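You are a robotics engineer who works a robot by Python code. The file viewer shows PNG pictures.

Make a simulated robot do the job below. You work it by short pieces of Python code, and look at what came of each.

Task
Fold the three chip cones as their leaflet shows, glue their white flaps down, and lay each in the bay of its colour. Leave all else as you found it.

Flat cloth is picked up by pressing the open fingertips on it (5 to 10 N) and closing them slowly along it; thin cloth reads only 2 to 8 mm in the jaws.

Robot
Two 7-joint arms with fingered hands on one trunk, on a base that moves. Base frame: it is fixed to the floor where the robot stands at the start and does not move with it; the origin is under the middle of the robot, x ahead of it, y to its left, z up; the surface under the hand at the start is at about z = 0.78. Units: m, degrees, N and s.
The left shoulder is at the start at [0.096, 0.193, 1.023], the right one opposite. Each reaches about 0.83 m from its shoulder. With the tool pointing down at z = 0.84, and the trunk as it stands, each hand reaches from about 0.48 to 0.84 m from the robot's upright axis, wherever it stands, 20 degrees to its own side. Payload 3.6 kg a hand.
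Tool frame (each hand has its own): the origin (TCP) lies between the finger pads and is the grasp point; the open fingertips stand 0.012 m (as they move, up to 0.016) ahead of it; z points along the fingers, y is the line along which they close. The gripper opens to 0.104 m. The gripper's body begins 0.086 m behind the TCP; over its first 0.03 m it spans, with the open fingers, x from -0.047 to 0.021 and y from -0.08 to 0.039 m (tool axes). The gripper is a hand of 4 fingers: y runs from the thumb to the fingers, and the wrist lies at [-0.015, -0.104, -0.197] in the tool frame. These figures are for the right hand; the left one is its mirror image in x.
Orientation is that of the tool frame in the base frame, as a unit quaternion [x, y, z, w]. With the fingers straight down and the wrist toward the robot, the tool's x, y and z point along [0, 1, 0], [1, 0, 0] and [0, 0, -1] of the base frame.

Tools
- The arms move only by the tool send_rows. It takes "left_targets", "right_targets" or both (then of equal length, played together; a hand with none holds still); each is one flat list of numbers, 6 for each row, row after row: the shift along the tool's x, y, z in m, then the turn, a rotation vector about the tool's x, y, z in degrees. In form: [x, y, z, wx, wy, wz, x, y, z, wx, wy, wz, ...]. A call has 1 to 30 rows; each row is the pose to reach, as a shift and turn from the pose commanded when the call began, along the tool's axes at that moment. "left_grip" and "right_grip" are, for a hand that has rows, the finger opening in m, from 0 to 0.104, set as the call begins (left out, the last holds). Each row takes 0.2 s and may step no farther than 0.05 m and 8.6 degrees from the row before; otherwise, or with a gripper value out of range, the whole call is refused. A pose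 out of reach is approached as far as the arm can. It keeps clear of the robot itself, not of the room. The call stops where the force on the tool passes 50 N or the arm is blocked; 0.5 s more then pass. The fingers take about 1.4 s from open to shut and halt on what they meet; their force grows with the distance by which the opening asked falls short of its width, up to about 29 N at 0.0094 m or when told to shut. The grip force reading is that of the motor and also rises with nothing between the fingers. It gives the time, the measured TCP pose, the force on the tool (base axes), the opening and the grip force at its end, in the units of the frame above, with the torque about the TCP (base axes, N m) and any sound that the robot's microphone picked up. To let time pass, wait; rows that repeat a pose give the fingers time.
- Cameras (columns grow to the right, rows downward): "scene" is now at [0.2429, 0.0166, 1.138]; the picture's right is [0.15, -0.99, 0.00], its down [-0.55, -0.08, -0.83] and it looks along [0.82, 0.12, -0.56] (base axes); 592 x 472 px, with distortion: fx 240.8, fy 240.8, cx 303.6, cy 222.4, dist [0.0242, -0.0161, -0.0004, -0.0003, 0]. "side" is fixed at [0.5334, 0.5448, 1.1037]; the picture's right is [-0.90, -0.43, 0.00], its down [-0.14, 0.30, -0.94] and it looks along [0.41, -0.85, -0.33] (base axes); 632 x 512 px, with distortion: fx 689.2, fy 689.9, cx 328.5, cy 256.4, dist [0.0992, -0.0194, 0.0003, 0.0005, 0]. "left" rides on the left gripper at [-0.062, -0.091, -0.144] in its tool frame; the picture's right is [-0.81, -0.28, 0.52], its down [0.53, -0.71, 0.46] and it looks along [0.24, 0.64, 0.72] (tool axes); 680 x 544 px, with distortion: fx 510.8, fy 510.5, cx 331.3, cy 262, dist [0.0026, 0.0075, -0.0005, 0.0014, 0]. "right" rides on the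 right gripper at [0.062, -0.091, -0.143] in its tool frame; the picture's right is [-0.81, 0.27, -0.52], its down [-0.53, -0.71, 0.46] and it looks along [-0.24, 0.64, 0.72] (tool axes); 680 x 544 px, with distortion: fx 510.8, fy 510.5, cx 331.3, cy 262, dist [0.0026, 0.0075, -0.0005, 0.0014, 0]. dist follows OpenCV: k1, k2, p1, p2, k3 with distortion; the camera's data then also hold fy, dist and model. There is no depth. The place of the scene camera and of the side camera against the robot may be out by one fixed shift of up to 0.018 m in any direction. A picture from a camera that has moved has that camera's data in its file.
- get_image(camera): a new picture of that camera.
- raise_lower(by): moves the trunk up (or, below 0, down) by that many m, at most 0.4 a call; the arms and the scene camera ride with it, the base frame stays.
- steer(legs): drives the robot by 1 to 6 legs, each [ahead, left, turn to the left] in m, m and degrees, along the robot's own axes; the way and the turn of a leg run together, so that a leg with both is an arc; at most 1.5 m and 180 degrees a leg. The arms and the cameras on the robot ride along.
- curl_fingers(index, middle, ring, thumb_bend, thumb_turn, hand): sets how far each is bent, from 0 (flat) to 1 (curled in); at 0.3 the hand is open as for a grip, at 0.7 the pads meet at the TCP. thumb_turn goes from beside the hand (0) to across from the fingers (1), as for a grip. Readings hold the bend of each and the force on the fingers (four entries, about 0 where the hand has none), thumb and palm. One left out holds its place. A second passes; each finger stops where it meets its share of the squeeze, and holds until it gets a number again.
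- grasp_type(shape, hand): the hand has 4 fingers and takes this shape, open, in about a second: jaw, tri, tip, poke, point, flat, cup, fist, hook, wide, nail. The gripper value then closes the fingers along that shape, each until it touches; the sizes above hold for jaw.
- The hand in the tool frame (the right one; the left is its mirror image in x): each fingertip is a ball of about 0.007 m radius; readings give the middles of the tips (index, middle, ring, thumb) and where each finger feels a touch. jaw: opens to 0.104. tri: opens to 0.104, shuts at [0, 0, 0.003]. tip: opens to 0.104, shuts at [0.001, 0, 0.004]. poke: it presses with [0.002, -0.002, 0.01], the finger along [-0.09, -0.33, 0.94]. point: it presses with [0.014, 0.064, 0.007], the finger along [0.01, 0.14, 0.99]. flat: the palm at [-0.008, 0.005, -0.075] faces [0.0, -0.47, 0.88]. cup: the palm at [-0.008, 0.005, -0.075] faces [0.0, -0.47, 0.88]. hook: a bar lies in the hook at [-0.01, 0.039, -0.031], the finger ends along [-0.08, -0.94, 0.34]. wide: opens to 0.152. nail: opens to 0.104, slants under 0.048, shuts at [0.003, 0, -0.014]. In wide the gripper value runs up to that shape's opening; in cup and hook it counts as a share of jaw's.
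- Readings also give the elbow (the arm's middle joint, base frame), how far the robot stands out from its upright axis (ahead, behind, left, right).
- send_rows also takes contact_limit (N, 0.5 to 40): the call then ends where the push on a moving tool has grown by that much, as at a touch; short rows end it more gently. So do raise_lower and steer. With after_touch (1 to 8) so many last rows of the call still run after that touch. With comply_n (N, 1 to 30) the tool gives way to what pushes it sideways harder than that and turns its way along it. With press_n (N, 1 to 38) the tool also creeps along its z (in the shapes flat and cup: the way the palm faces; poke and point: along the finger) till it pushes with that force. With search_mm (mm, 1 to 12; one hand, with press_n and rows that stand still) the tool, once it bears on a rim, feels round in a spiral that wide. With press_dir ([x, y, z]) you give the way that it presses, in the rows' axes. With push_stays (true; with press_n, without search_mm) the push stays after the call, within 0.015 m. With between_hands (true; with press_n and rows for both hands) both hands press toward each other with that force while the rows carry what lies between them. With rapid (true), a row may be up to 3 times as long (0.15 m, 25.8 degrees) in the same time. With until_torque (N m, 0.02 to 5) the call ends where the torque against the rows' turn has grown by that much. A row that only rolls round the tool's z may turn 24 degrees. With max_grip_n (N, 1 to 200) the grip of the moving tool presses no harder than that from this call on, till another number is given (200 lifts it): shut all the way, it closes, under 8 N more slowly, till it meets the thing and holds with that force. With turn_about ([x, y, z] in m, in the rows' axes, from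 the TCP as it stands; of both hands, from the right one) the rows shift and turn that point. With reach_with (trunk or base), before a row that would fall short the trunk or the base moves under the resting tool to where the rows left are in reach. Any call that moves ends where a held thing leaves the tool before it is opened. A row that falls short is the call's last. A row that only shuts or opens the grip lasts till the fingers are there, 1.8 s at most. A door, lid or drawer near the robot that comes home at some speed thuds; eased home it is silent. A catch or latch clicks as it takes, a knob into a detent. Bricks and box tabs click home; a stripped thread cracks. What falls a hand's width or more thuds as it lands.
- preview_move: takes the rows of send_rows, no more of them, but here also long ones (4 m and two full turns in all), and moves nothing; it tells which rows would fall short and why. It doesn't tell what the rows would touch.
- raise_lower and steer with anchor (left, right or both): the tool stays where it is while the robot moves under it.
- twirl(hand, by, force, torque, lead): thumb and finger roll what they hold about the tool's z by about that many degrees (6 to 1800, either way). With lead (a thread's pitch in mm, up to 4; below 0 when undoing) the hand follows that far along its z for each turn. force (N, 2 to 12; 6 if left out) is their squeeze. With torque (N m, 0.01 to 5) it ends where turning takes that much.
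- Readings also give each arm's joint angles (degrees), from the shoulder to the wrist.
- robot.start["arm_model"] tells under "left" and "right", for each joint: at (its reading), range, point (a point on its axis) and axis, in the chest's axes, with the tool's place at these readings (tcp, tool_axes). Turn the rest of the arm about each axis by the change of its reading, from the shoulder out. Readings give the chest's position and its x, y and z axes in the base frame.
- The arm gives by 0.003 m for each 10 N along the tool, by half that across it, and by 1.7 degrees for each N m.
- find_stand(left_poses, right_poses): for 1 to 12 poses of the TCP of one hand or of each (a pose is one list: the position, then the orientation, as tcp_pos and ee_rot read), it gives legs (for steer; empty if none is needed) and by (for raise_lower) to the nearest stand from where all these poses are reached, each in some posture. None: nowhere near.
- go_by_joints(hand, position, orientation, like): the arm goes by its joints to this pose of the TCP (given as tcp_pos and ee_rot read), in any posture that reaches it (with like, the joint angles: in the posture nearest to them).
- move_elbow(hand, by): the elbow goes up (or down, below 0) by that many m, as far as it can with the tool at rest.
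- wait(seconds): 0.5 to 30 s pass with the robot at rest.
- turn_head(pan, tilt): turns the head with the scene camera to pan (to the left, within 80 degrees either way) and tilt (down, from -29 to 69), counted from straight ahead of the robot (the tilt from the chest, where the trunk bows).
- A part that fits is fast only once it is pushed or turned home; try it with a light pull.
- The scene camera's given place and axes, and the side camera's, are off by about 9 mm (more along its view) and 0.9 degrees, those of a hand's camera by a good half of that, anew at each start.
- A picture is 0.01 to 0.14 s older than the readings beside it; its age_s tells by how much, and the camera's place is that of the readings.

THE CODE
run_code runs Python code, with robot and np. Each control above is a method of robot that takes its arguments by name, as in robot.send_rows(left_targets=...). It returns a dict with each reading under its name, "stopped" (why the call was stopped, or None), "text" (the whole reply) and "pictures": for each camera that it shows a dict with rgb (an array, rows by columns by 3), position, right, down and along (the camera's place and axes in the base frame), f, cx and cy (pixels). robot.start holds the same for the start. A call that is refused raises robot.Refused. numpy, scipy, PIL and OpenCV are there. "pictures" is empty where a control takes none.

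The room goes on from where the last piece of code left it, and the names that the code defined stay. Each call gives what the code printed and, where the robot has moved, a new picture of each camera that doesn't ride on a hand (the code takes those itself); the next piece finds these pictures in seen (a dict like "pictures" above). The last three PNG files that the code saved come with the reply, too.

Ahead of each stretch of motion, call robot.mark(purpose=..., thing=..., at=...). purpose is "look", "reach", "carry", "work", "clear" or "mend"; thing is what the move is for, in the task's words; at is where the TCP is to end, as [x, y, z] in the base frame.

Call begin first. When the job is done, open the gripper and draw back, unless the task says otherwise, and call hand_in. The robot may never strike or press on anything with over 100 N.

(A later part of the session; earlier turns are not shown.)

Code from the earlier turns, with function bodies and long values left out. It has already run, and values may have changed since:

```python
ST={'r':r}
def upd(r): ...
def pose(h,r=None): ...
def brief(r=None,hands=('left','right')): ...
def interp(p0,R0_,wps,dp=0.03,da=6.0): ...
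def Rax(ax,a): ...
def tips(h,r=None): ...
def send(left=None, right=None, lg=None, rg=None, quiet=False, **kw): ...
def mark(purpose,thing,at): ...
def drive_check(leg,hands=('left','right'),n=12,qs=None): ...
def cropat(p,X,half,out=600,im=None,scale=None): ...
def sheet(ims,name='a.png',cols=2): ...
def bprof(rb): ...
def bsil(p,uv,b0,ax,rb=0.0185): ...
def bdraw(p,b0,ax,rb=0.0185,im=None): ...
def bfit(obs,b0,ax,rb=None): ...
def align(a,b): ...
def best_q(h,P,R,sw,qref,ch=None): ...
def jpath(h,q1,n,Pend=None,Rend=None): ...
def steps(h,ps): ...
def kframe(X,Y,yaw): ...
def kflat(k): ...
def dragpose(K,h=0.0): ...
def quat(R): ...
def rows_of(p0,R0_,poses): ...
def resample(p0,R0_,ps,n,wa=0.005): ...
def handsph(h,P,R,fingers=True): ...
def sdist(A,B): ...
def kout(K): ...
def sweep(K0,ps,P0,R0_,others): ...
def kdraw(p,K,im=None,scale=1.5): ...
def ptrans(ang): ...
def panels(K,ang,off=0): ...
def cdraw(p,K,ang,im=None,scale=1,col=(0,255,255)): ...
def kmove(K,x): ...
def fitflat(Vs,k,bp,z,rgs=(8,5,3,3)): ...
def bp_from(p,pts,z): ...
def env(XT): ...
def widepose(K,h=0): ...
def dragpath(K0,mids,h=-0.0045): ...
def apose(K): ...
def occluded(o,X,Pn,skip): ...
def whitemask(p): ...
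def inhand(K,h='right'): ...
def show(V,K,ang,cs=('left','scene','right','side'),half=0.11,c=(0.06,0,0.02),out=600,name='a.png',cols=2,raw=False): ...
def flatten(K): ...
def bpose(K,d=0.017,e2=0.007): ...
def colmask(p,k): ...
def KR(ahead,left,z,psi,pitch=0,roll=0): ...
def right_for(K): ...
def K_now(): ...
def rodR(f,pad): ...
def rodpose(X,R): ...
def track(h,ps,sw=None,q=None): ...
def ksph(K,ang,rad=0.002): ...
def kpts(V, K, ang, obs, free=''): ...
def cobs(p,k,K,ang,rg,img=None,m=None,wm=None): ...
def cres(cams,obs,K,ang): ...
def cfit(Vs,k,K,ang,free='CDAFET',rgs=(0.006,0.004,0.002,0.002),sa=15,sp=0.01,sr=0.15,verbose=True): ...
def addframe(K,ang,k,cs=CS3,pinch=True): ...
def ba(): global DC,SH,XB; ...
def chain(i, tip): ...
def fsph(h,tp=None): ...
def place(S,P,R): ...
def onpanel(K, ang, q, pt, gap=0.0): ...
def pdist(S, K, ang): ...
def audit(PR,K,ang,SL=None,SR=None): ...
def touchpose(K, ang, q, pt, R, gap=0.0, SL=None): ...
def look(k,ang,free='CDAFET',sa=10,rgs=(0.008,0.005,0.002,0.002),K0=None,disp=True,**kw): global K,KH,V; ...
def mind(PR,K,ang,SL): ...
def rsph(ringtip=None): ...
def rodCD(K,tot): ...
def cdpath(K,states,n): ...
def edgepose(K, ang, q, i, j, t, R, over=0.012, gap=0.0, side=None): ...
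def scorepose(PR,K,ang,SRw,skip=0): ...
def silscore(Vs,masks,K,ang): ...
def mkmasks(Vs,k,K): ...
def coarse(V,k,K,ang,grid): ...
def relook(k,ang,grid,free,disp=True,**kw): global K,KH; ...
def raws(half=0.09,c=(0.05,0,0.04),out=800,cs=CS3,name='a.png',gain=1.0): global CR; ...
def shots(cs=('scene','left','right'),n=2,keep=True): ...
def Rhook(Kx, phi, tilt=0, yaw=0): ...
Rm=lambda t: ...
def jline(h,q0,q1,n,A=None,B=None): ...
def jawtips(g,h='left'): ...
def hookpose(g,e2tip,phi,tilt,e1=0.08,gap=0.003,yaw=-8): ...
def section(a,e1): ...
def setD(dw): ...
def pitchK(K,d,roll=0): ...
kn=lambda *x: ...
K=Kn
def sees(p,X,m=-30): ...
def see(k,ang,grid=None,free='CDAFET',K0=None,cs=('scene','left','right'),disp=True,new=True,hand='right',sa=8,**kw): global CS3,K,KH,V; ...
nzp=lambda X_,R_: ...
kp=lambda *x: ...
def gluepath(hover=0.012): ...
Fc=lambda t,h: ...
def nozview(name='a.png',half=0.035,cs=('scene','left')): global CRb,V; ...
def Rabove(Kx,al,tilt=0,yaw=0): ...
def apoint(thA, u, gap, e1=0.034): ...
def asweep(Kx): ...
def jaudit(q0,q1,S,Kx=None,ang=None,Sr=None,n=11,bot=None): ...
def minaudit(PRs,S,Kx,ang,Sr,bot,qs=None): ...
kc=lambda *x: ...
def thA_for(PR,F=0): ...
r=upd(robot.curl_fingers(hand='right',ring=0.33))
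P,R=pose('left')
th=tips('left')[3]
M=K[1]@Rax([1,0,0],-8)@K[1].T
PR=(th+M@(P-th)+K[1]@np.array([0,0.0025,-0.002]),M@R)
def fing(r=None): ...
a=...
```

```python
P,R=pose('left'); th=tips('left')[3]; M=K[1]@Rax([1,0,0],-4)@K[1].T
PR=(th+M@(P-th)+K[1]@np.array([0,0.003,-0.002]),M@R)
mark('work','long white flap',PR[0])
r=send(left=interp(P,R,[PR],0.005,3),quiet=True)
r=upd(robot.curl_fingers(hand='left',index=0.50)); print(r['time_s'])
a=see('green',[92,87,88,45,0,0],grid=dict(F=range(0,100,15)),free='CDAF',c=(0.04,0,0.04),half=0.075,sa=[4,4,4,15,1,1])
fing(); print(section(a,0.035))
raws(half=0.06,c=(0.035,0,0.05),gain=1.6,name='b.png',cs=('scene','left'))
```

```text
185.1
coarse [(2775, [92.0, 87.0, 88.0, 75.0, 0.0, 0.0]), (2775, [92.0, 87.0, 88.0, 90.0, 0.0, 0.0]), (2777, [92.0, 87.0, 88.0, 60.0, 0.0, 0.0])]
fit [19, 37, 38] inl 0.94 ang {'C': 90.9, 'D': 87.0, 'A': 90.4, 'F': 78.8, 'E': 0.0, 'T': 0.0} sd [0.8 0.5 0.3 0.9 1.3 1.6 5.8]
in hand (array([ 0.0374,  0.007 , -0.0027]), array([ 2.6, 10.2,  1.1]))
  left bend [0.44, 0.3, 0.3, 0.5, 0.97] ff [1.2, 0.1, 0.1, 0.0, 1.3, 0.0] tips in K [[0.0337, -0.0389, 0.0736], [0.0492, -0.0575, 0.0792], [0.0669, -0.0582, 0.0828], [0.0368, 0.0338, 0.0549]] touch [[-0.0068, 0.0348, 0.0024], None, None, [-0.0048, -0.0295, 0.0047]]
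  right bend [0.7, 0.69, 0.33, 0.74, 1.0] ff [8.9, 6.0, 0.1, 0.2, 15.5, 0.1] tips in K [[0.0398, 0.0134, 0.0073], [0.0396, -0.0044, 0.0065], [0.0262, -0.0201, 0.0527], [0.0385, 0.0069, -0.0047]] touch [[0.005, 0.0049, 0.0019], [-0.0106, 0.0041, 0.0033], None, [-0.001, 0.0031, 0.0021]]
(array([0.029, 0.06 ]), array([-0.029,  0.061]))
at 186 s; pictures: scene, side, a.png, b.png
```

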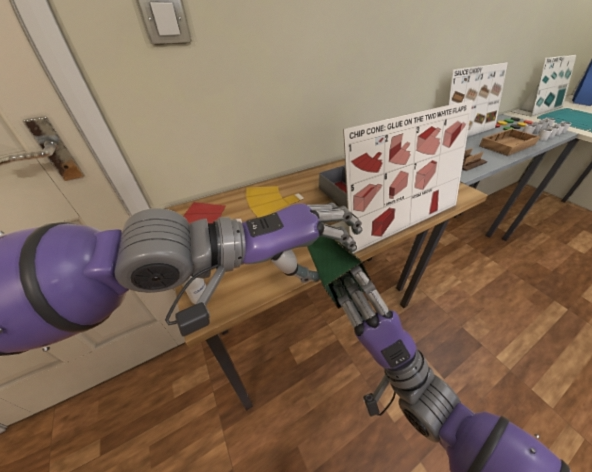

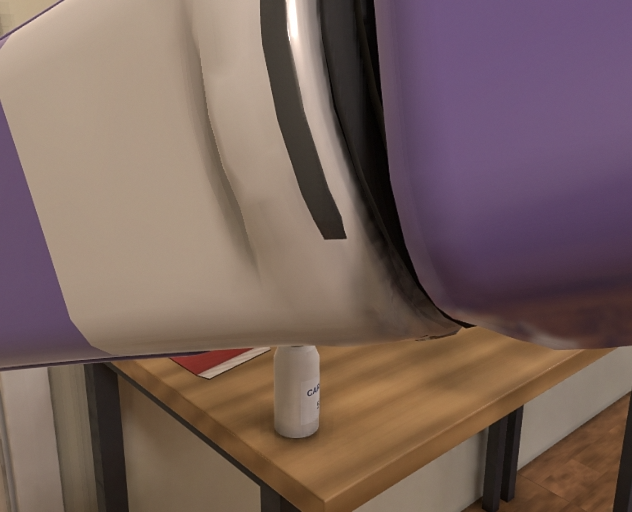

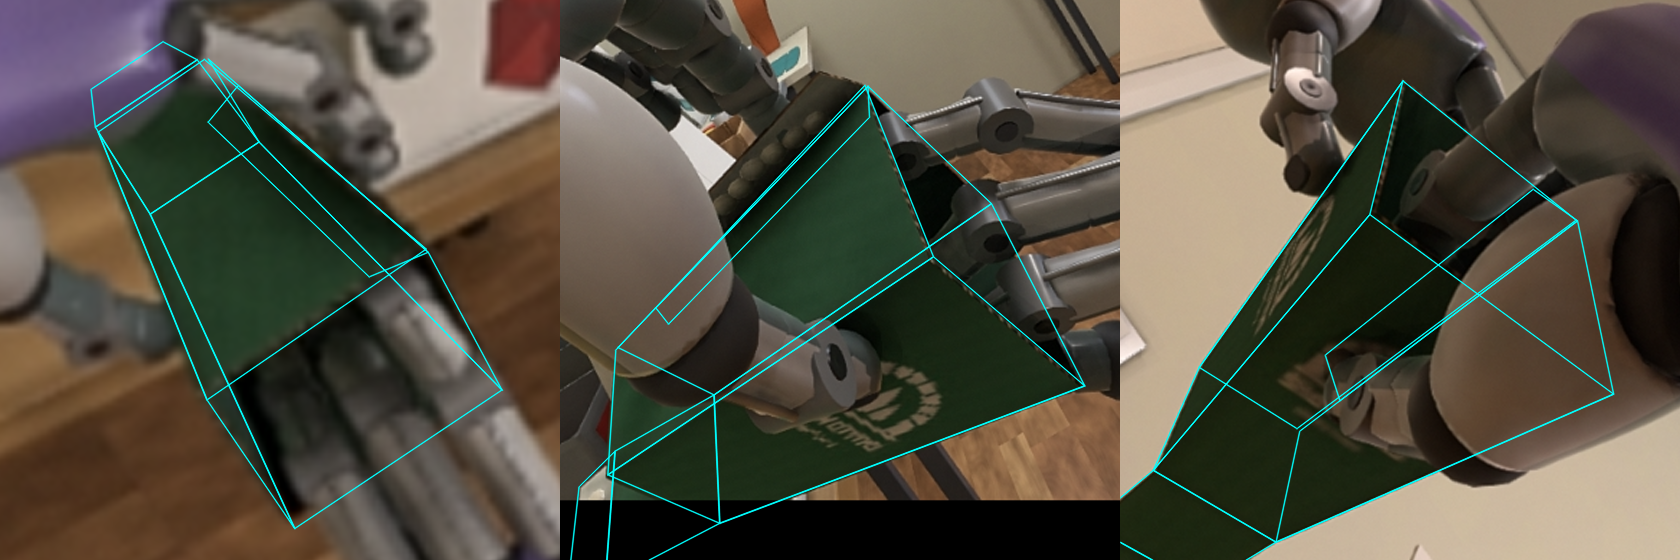

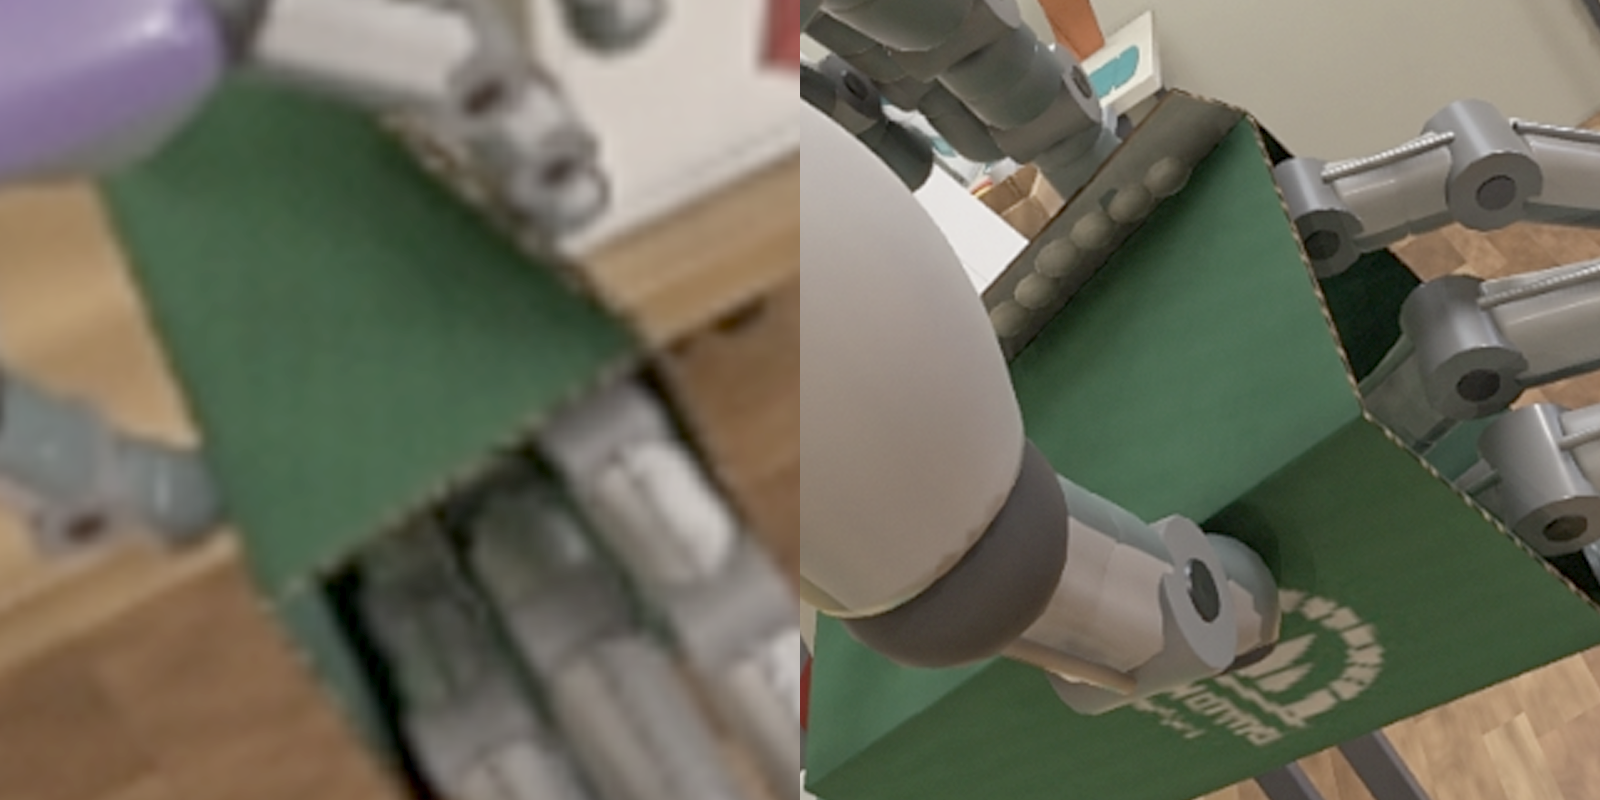

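```python
r=upd(robot.curl_fingers(hand='left',index=0.56)); print(r['time_s'])
a=see('green',[91,88,90,60,0,0],free='CDA',c=(0.04,0,0.04),half=0.075,sa=3,disp=False)
fing(); print(section(a,0.035))
raws(half=0.06,c=(0.035,0,0.05),gain=1.6,name='b.png',cs=('scene','left'))
```

```text
186.8
fit [16, 34, 38] inl 0.95 ang {'C': 92.0, 'D': 86.4, 'A': 94.8, 'F': 60.0, 'E': 0.0, 'T': 0.0} sd [0.7 0.4 0.3 0.8 1.3 0.8]
in hand (array([ 0.0358,  0.0065, -0.0036]), array([1.9, 9.9, 1.4]))
  left bend [0.49, 0.3, 0.3, 0.43, 0.98] ff [3.8, 0.1, 0.0, 0.0, 5.1, 0.0] tips in K [[0.0318, -0.0313, 0.073], [0.0488, -0.056, 0.0809], [0.0666, -0.0566, 0.0844], [0.0367, 0.0342, 0.0565]] touch [[-0.008, 0.0292, 0.0072], None, None, [-0.0037, -0.0289, 0.005]]
  right bend [0.7, 0.69, 0.33, 0.74, 1.0] ff [8.6, 5.1, 0.0, 0.0, 16.4, 0.0] tips in K [[0.0381, 0.013, 0.0064], [0.0381, -0.0048, 0.0058], [0.0252, -0.0204, 0.0521], [0.0368, 0.0064, -0.0055]] touch [[0.0058, 0.004, 0.0029], [-0.0104, 0.0041, 0.0036], None, [0.0007, 0.003, 0.0018]]
(array([0.027, 0.06 ]), array([-0.03,  0.06]))
at 187 s; pictures: scene, side, b.png
```

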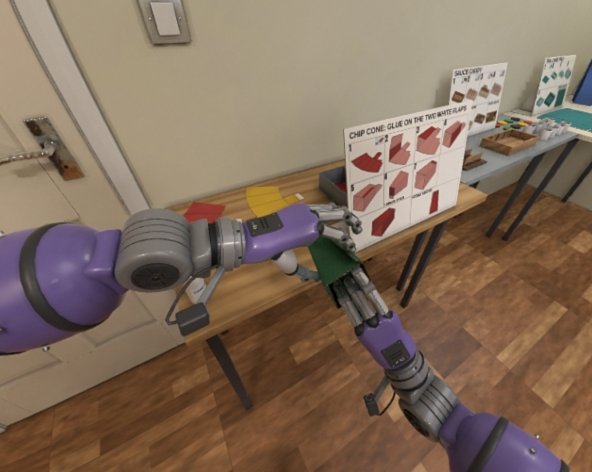

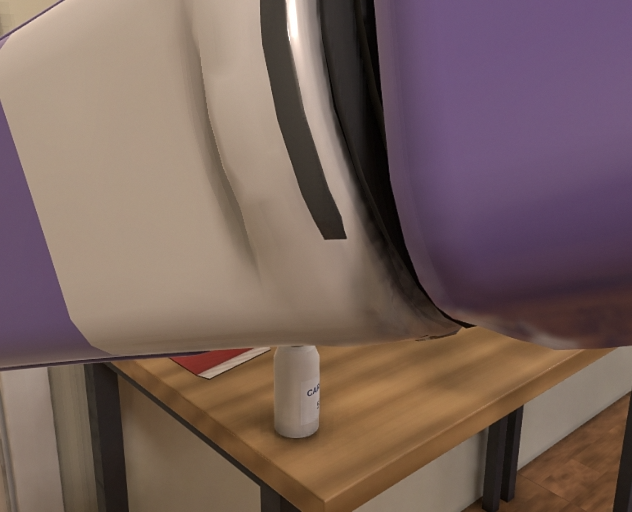

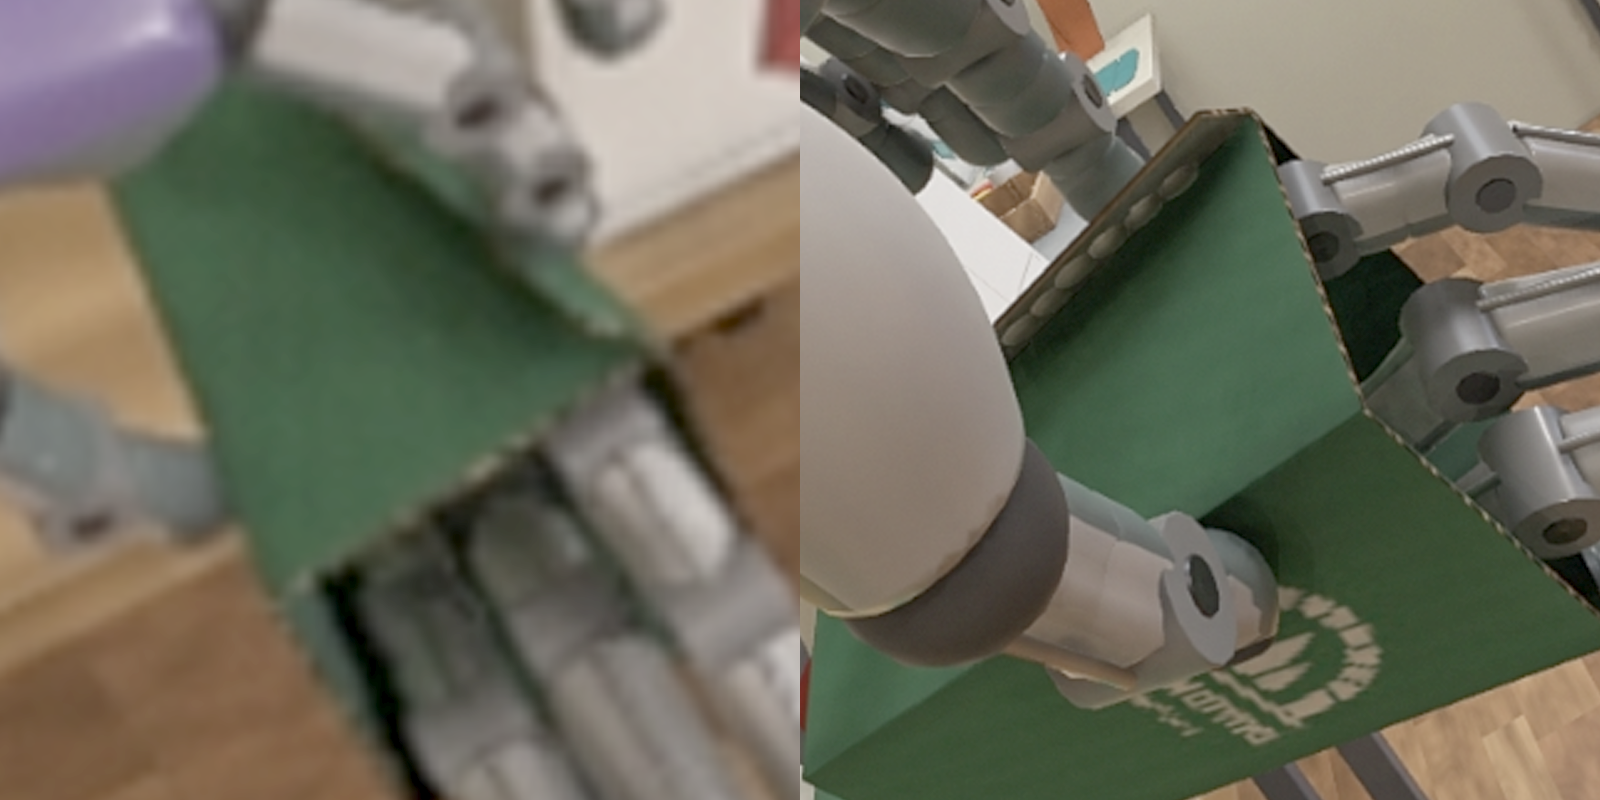

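```python
def tipmove(di,dt=None):
    # shift the left index tip by di (e2,e3); with dt the thumb's height shifts by that much instead
    P,R=pose('left'); T=tips('left'); i,t=(T[0]-K[0])@K[1],(T[3]-K[0])@K[1]
    ang=0 if dt is None else np.degrees((dt-di[1])/(t[1]-i[1])); M=K[1]@Rax([1,0,0],ang)@K[1].T
    return T[0]+M@(P-T[0])+K[1]@np.array([0,*di]),M@R
PR=tipmove((0.002,-0.004),-0.003); mark('work','long white flap',PR[0])
r=send(left=interp(*pose('left'),[PR],0.002,2),quiet=True,max_grip_n=30)
r=upd(robot.curl_fingers(hand='left',index=0.56)); print(r['time_s'])
a=see('green',[91,88,90,80,0,0],free='CDA',c=(0.04,0,0.04),half=0.075,sa=3,disp=False)
fing(); print(section(a,0.035))
raws(half=0.06,c=(0.035,0,0.05),gain=1.6,name='b.png',cs=('scene','left'))
```

```text
188.9
fit [17, 34, 41] inl 0.96 ang {'C': 84.9, 'D': 95.3, 'A': 89.7, 'F': 80.0, 'E': 0.0, 'T': 0.0} sd [0.7 0.5 0.2 0.8 1.2 0.8]
in hand (array([ 0.0364,  0.0075, -0.0044]), array([ 3.4, 10.2,  3.6]))
  left bend [0.51, 0.3, 0.3, 0.43, 0.98] ff [3.3, 0.0, 0.0, 0.1, 3.6, 0.1] tips in K [[0.0336, -0.0238, 0.07], [0.0487, -0.0501, 0.0788], [0.0663, -0.051, 0.0824], [0.0392, 0.038, 0.051]] touch [[-0.0079, 0.0251, 0.007], None, None, [-0.003, -0.0297, 0.0048]]
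  right bend [0.7, 0.7, 0.33, 0.74, 1.0] ff [9.6, 4.5, 0.1, 0.0, 16.9, 0.1] tips in K [[0.0388, 0.0143, 0.0054], [0.0377, -0.0038, 0.0045], [0.0248, -0.0172, 0.0521], [0.0384, 0.0072, -0.0078]] touch [[0.0057, 0.0032, 0.0021], [-0.0102, 0.0028, 0.0029], None, [-0.0011, 0.0013, 0.0026]]
(array([0.035, 0.06 ]), array([-0.022,  0.058]))
at 189 s; pictures: scene, side, b.png
```

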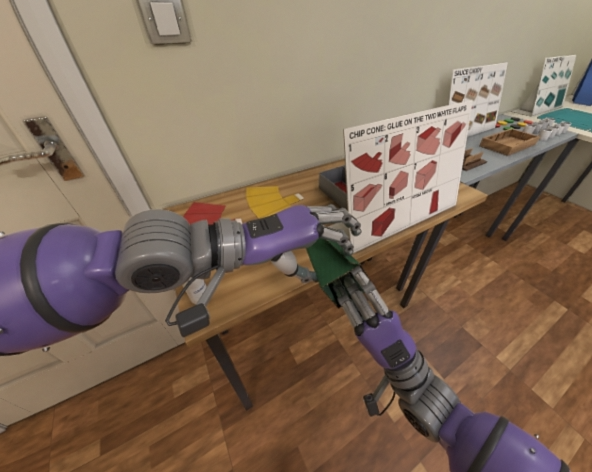

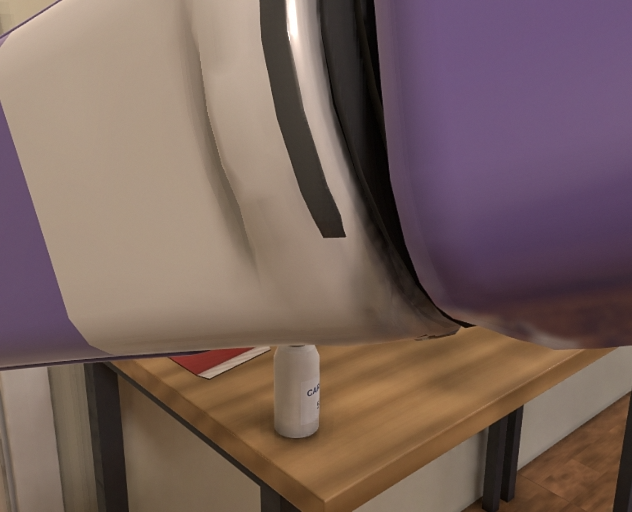

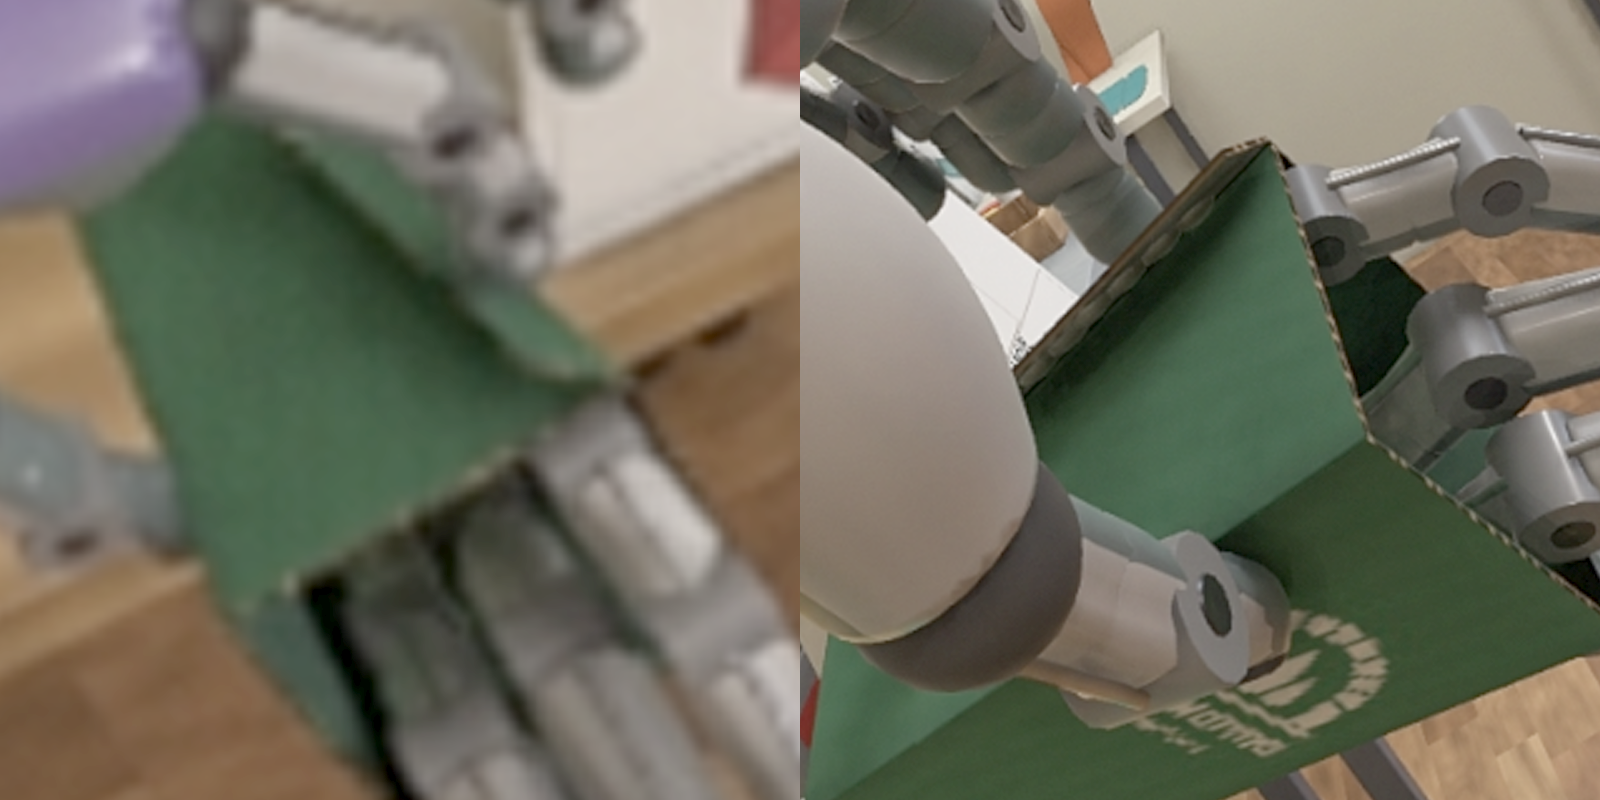

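```python
PR=tipmove((0.0,0.003),0.001); mark('work','long white flap',PR[0])
r=send(left=[PR],quiet=True)
r=upd(robot.curl_fingers(hand='left',thumb_bend=0.56)); print(r['time_s'])
a=see('green',[91,88,90,60,0,0],free='CDA',c=(0.04,0,0.04),half=0.075,sa=3,disp=False)
fing(); print(section(a,0.035))
raws(half=0.06,c=(0.035,0,0.05),gain=1.6,name='b.png',cs=('scene','left'))
```

```text
190.5
fit [20, 36, 39] inl 0.92 ang {'C': 86.0, 'D': 95.3, 'A': 92.9, 'F': 60.0, 'E': 0.0, 'T': 0.0} sd [0.6 0.4 0.3 0.7 0.9 0.7]
in hand (array([ 0.0368,  0.0065, -0.0056]), array([2.8, 9.4, 3.9]))
  left bend [0.53, 0.3, 0.3, 0.47, 0.98] ff [2.9, 0.0, 0.1, 0.0, 3.9, 0.0] tips in K [[0.0338, -0.0208, 0.0709], [0.0492, -0.0499, 0.0798], [0.0669, -0.0505, 0.0832], [0.0383, 0.0372, 0.0495]] touch [[-0.0074, 0.024, 0.0073], None, None, [-0.0024, -0.0295, 0.0046]]
  right bend [0.7, 0.7, 0.33, 0.74, 1.0] ff [10.1, 5.1, 0.4, 0.0, 15.3, 0.0] tips in K [[0.0393, 0.0133, 0.0041], [0.0383, -0.0048, 0.0033], [0.0262, -0.0179, 0.0512], [0.0386, 0.0062, -0.0075]] touch [[0.0064, 0.0049, 0.0014], [-0.01, 0.0026, 0.0026], [-0.0289, 0.0621, 0.0011], [-0.001, 0.0029, 0.0024]]
(array([0.034, 0.06 ]), array([-0.023,  0.057]))
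at 191 s; pictures: scene, side, b.png
```

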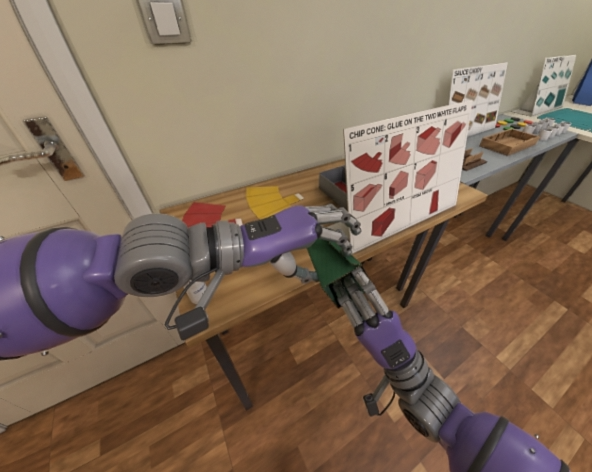

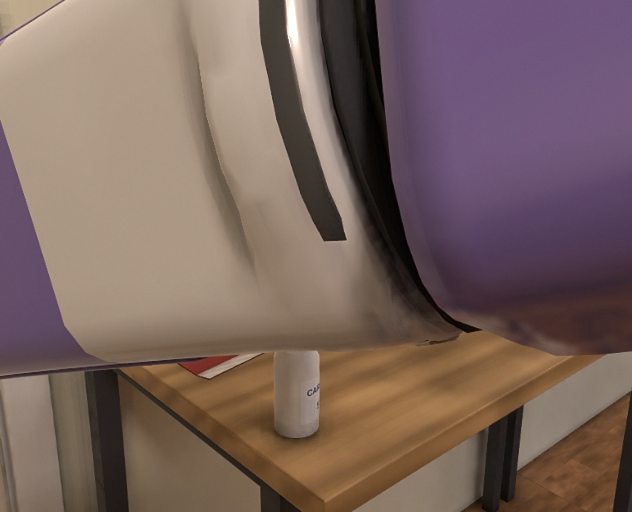

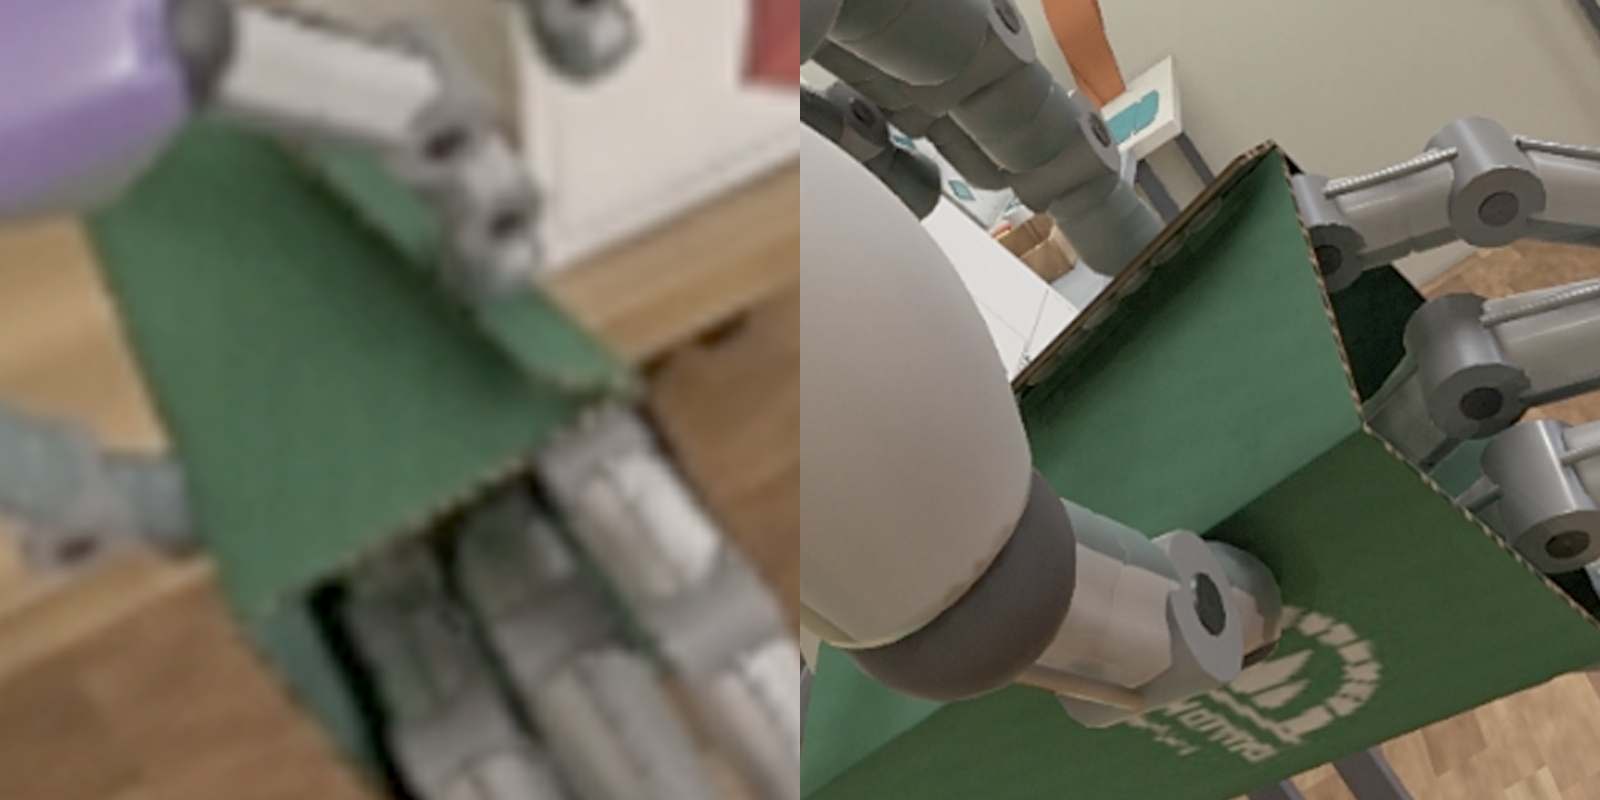

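```python
PR=tipmove((-0.002,-0.005),-0.003); mark('work','long white flap',PR[0])
r=send(left=interp(*pose('left'),[PR],0.002,2)+[PR],quiet=True); print(r['time_s'],r['left_wrist_force'],r['right_wrist_force'])
a=see('green',[90,90,90,80,0,0],free='CDA',c=(0.04,0,0.04),half=0.075,sa=3,disp=False)
fing(); print(section(a,0.035))
raws(half=0.06,c=(0.035,0,0.05),gain=1.6,name='b.png',cs=('scene','left'))
```

```text
192.3 [1.6, 2.3, 4.2] [-2.5, -2.1, -0.7]
fit [21, 40, 36] inl 0.94 ang {'C': 85.5, 'D': 92.8, 'A': 94.4, 'F': 80.0, 'E': 0.0, 'T': 0.0} sd [0.8 0.6 0.3 1.  1.  0.9]
in hand (array([ 0.0362,  0.0058, -0.003 ]), array([2. , 8.9, 6.3]))
  left bend [0.54, 0.3, 0.3, 0.48, 0.98] ff [4.5, 0.0, 0.0, 0.1, 3.9, 0.0] tips in K [[0.0341, -0.0195, 0.0697], [0.0512, -0.0488, 0.0802], [0.069, -0.0492, 0.0834], [0.0393, 0.0374, 0.0507]] touch [[-0.0077, 0.0263, 0.0096], None, None, [-0.0038, -0.029, 0.0036]]
  right bend [0.7, 0.7, 0.33, 0.74, 1.0] ff [9.6, 4.3, 1.7, 0.1, 17.3, 0.0] tips in K [[0.0387, 0.0132, 0.0064], [0.038, -0.005, 0.0064], [0.0274, -0.0149, 0.054], [0.0374, 0.0048, -0.0056]] touch [[0.006, 0.0046, 0.0021], [-0.0097, 0.0026, 0.0029], [-0.0306, 0.0624, 0.0009], [-0.0012, 0.0012, 0.0018]]
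(array([0.034, 0.06 ]), array([-0.023,  0.06 ]))
at 192 s; pictures: scene, side, b.png
```

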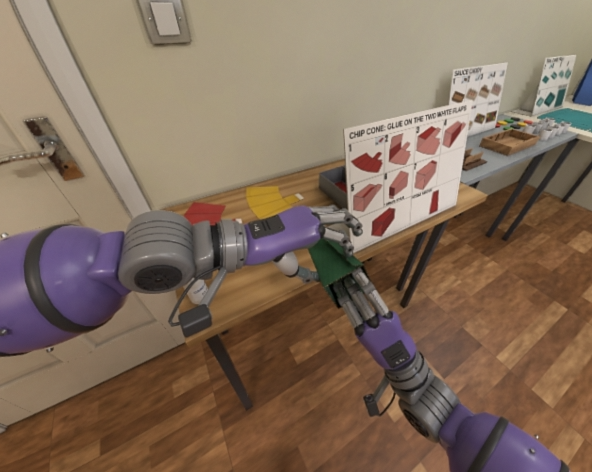

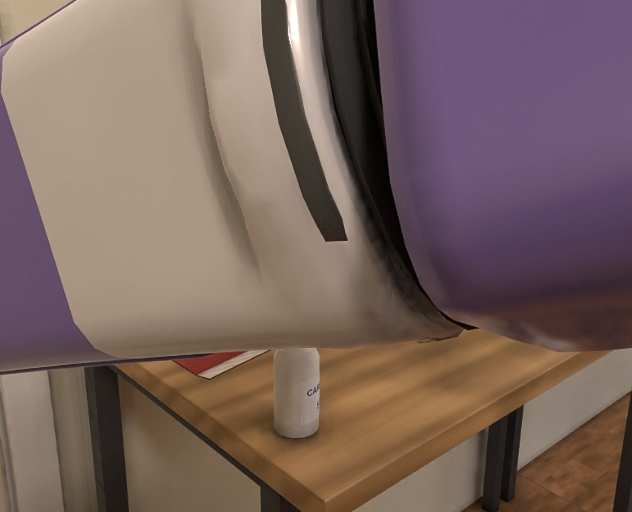

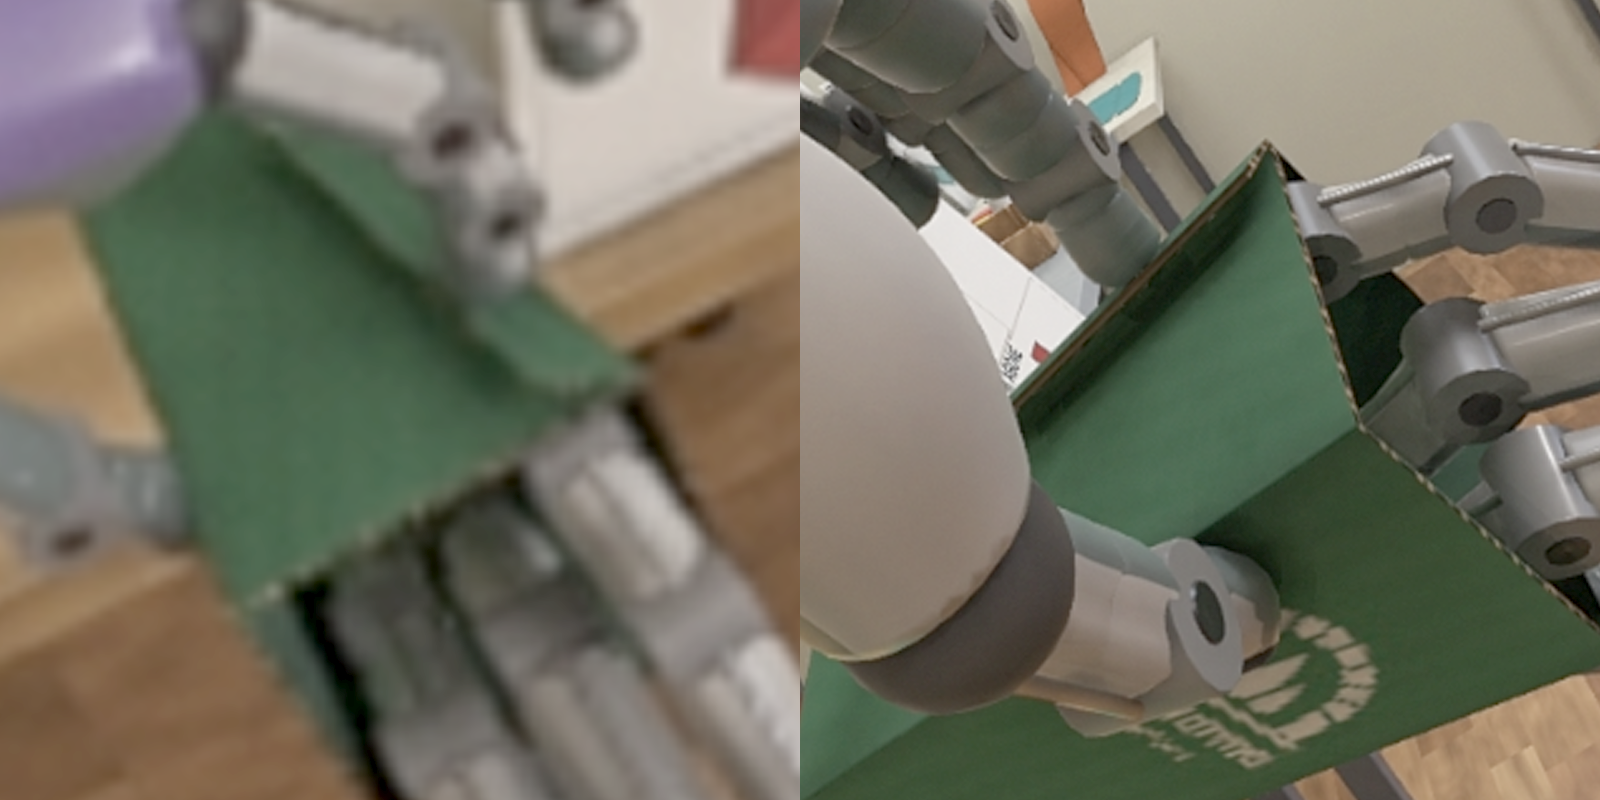

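```python
r=upd(robot.curl_fingers(hand='left',index=0.60,thumb_bend=0.56)); print(r['time_s']); fing()
PR=tipmove((-0.001,-0.004),-0.002); mark('work','long white flap',PR[0])
r=send(left=interp(*pose('left'),[PR],0.002,2),quiet=True); print(r['time_s'],r['left_wrist_force'],r['right_wrist_force'])
a=see('green',[88,90,92,85,0,0],free='CDA',c=(0.04,0,0.04),half=0.075,sa=3,disp=False)
fing(); print(section(a,0.035))
raws(half=0.06,c=(0.035,0,0.05),gain=1.6,name='b.png',cs=('scene','left'))
```

```text
193.4
  left bend [0.55, 0.3, 0.3, 0.48, 0.98] ff [5.6, 0.0, 0.0, 0.0, 5.5, 0.0] tips in K [[0.0354, -0.0172, 0.0712], [0.051, -0.049, 0.0823], [0.0687, -0.0494, 0.0856], [0.039, 0.0371, 0.0529]] touch [[-0.0099, 0.027, 0.0122], None, None, [-0.0036, -0.0284, 0.0034]]
  right bend [0.7, 0.7, 0.33, 0.74, 1.0] ff [10.3, 4.3, 3.4, 0.1, 16.8, 0.0] tips in K [[0.0385, 0.0131, 0.0062], [0.0376, -0.0048, 0.0055], [0.0276, -0.0143, 0.0541], [0.0371, 0.0051, -0.005]] touch [[0.0059, 0.0044, 0.0027], [-0.0095, 0.0023, 0.0018], [-0.0303, 0.0622, 0.0002], [-0.0014, 0.002, 0.0023]]
194.3 [1.6, 2.0, 5.9] [-1.3, -1.4, 0.1]
fit [16, 51, 37] inl 0.96 ang {'C': 86.4, 'D': 91.3, 'A': 92.8, 'F': 85.0, 'E': 0.0, 'T': 0.0} sd [0.7 0.5 0.3 1.  0.7 0.6]
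in hand (array([ 0.0351,  0.0064, -0.004 ]), array([0.6, 9.6, 8.1]))
  left bend [0.55, 0.3, 0.3, 0.48, 0.98] ff [6.2, 0.0, 0.0, 0.0, 4.5, 0.0] tips in K [[0.0352, -0.0148, 0.0702], [0.0515, -0.0462, 0.0814], [0.0692, -0.0461, 0.0849], [0.0374, 0.0384, 0.0512]] touch [[-0.0101, 0.0273, 0.0129], None, None, [-0.0026, -0.0281, 0.0049]]
  right bend [0.7, 0.7, 0.35, 0.74, 1.0] ff [10.7, 3.8, 3.5, 0.1, 17.7, 0.0] tips in K [[0.0373, 0.0142, 0.0051], [0.0368, -0.0038, 0.0052], [0.0268, -0.0136, 0.0509], [0.0367, 0.0059, -0.0067]] touch [[0.0064, 0.0049, 0.0027], [-0.0103, 0.002, 0.0018], [-0.0331, 0.0602, 0.0003], [-0.0016, 0.0021, 0.0022]]
(array([0.033, 0.06 ]), array([-0.024,  0.061]))
at 194 s; pictures: scene, side, b.png
```

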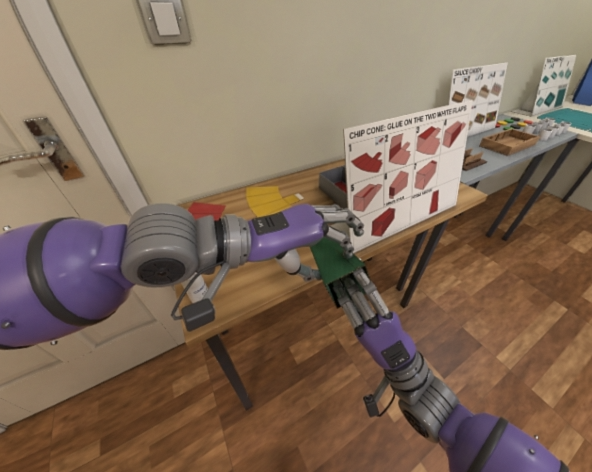

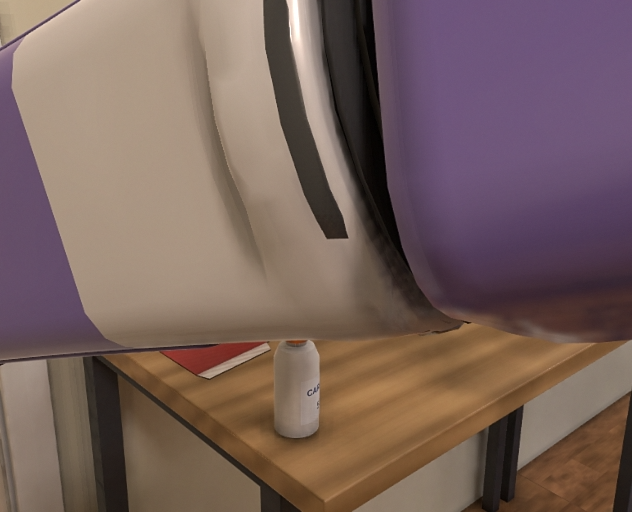

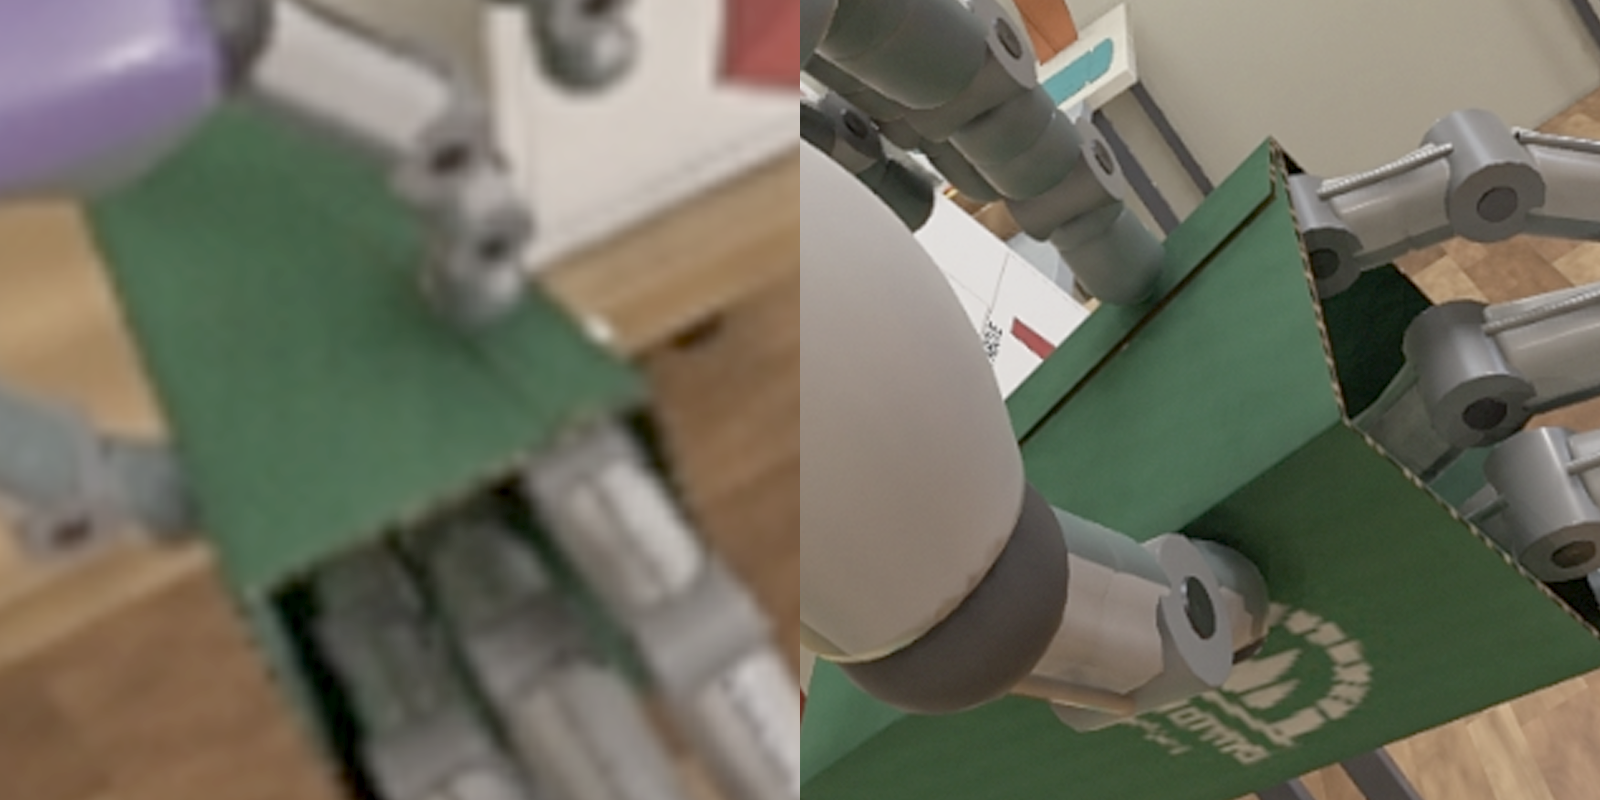

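```python
r=upd(robot.wait(seconds=12)); brief(r); fing()
V=shots(('scene','left','right')); raws(half=0.06,c=(0.035,0,0.05),gain=1.6,name='a.png',cs=('scene','left'))
```

```text
t 206.5 stopped: None
  left p [0.5362, -0.0184, 0.9601] q [0.918, -0.239, -0.085, 0.304] F [2.4, 3.1, 8.0] open 0.0402 gf 5.7 ff [7.3, 0.0, 0.0, 0.1, 3.9, 0.0] J [88.5, 52.2, -67.2, 124.0, 64.5, -23.9, 8.5] elb [0.7812, 0.4043, 1.0242]
  right p [0.5197, -0.036, 0.8948] q [0.466, 0.453, 0.256, 0.715] F [-2.3, -2.8, -0.1] open 0.0002 gf 19.3 ff [10.5, 4.9, 6.7, 0.1, 15.9, 0.0] J [39.5, 34.1, -46.2, 95.1, 23.0, 55.0, -23.8] elb [0.0682, 0.077, 0.8675]
  left bend [0.55, 0.3, 0.3, 0.49, 0.98] ff [7.3, 0.0, 0.0, 0.1, 3.9, 0.0] tips in K [[0.0347, -0.0145, 0.0696], [0.0513, -0.0463, 0.0817], [0.069, -0.0462, 0.0852], [0.0374, 0.0373, 0.0525]] touch [[-0.0099, 0.0271, 0.0139], None, None, [-0.0026, -0.0266, 0.0037]]
  right bend [0.7, 0.7, 0.34, 0.74, 1.0] ff [10.5, 4.9, 6.7, 0.1, 15.9, 0.0] tips in K [[0.0373, 0.0141, 0.0053], [0.0369, -0.0039, 0.0052], [0.0258, -0.015, 0.0527], [0.0369, 0.0062, -0.0056]] touch [[0.0078, 0.0051, 0.0022], [-0.01, 0.0019, 0.0021], [-0.0339, 0.0605, -0.0008], [-0.0004, 0.0021, 0.0018]]
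at 206 s; pictures: scene, side, a.png
```

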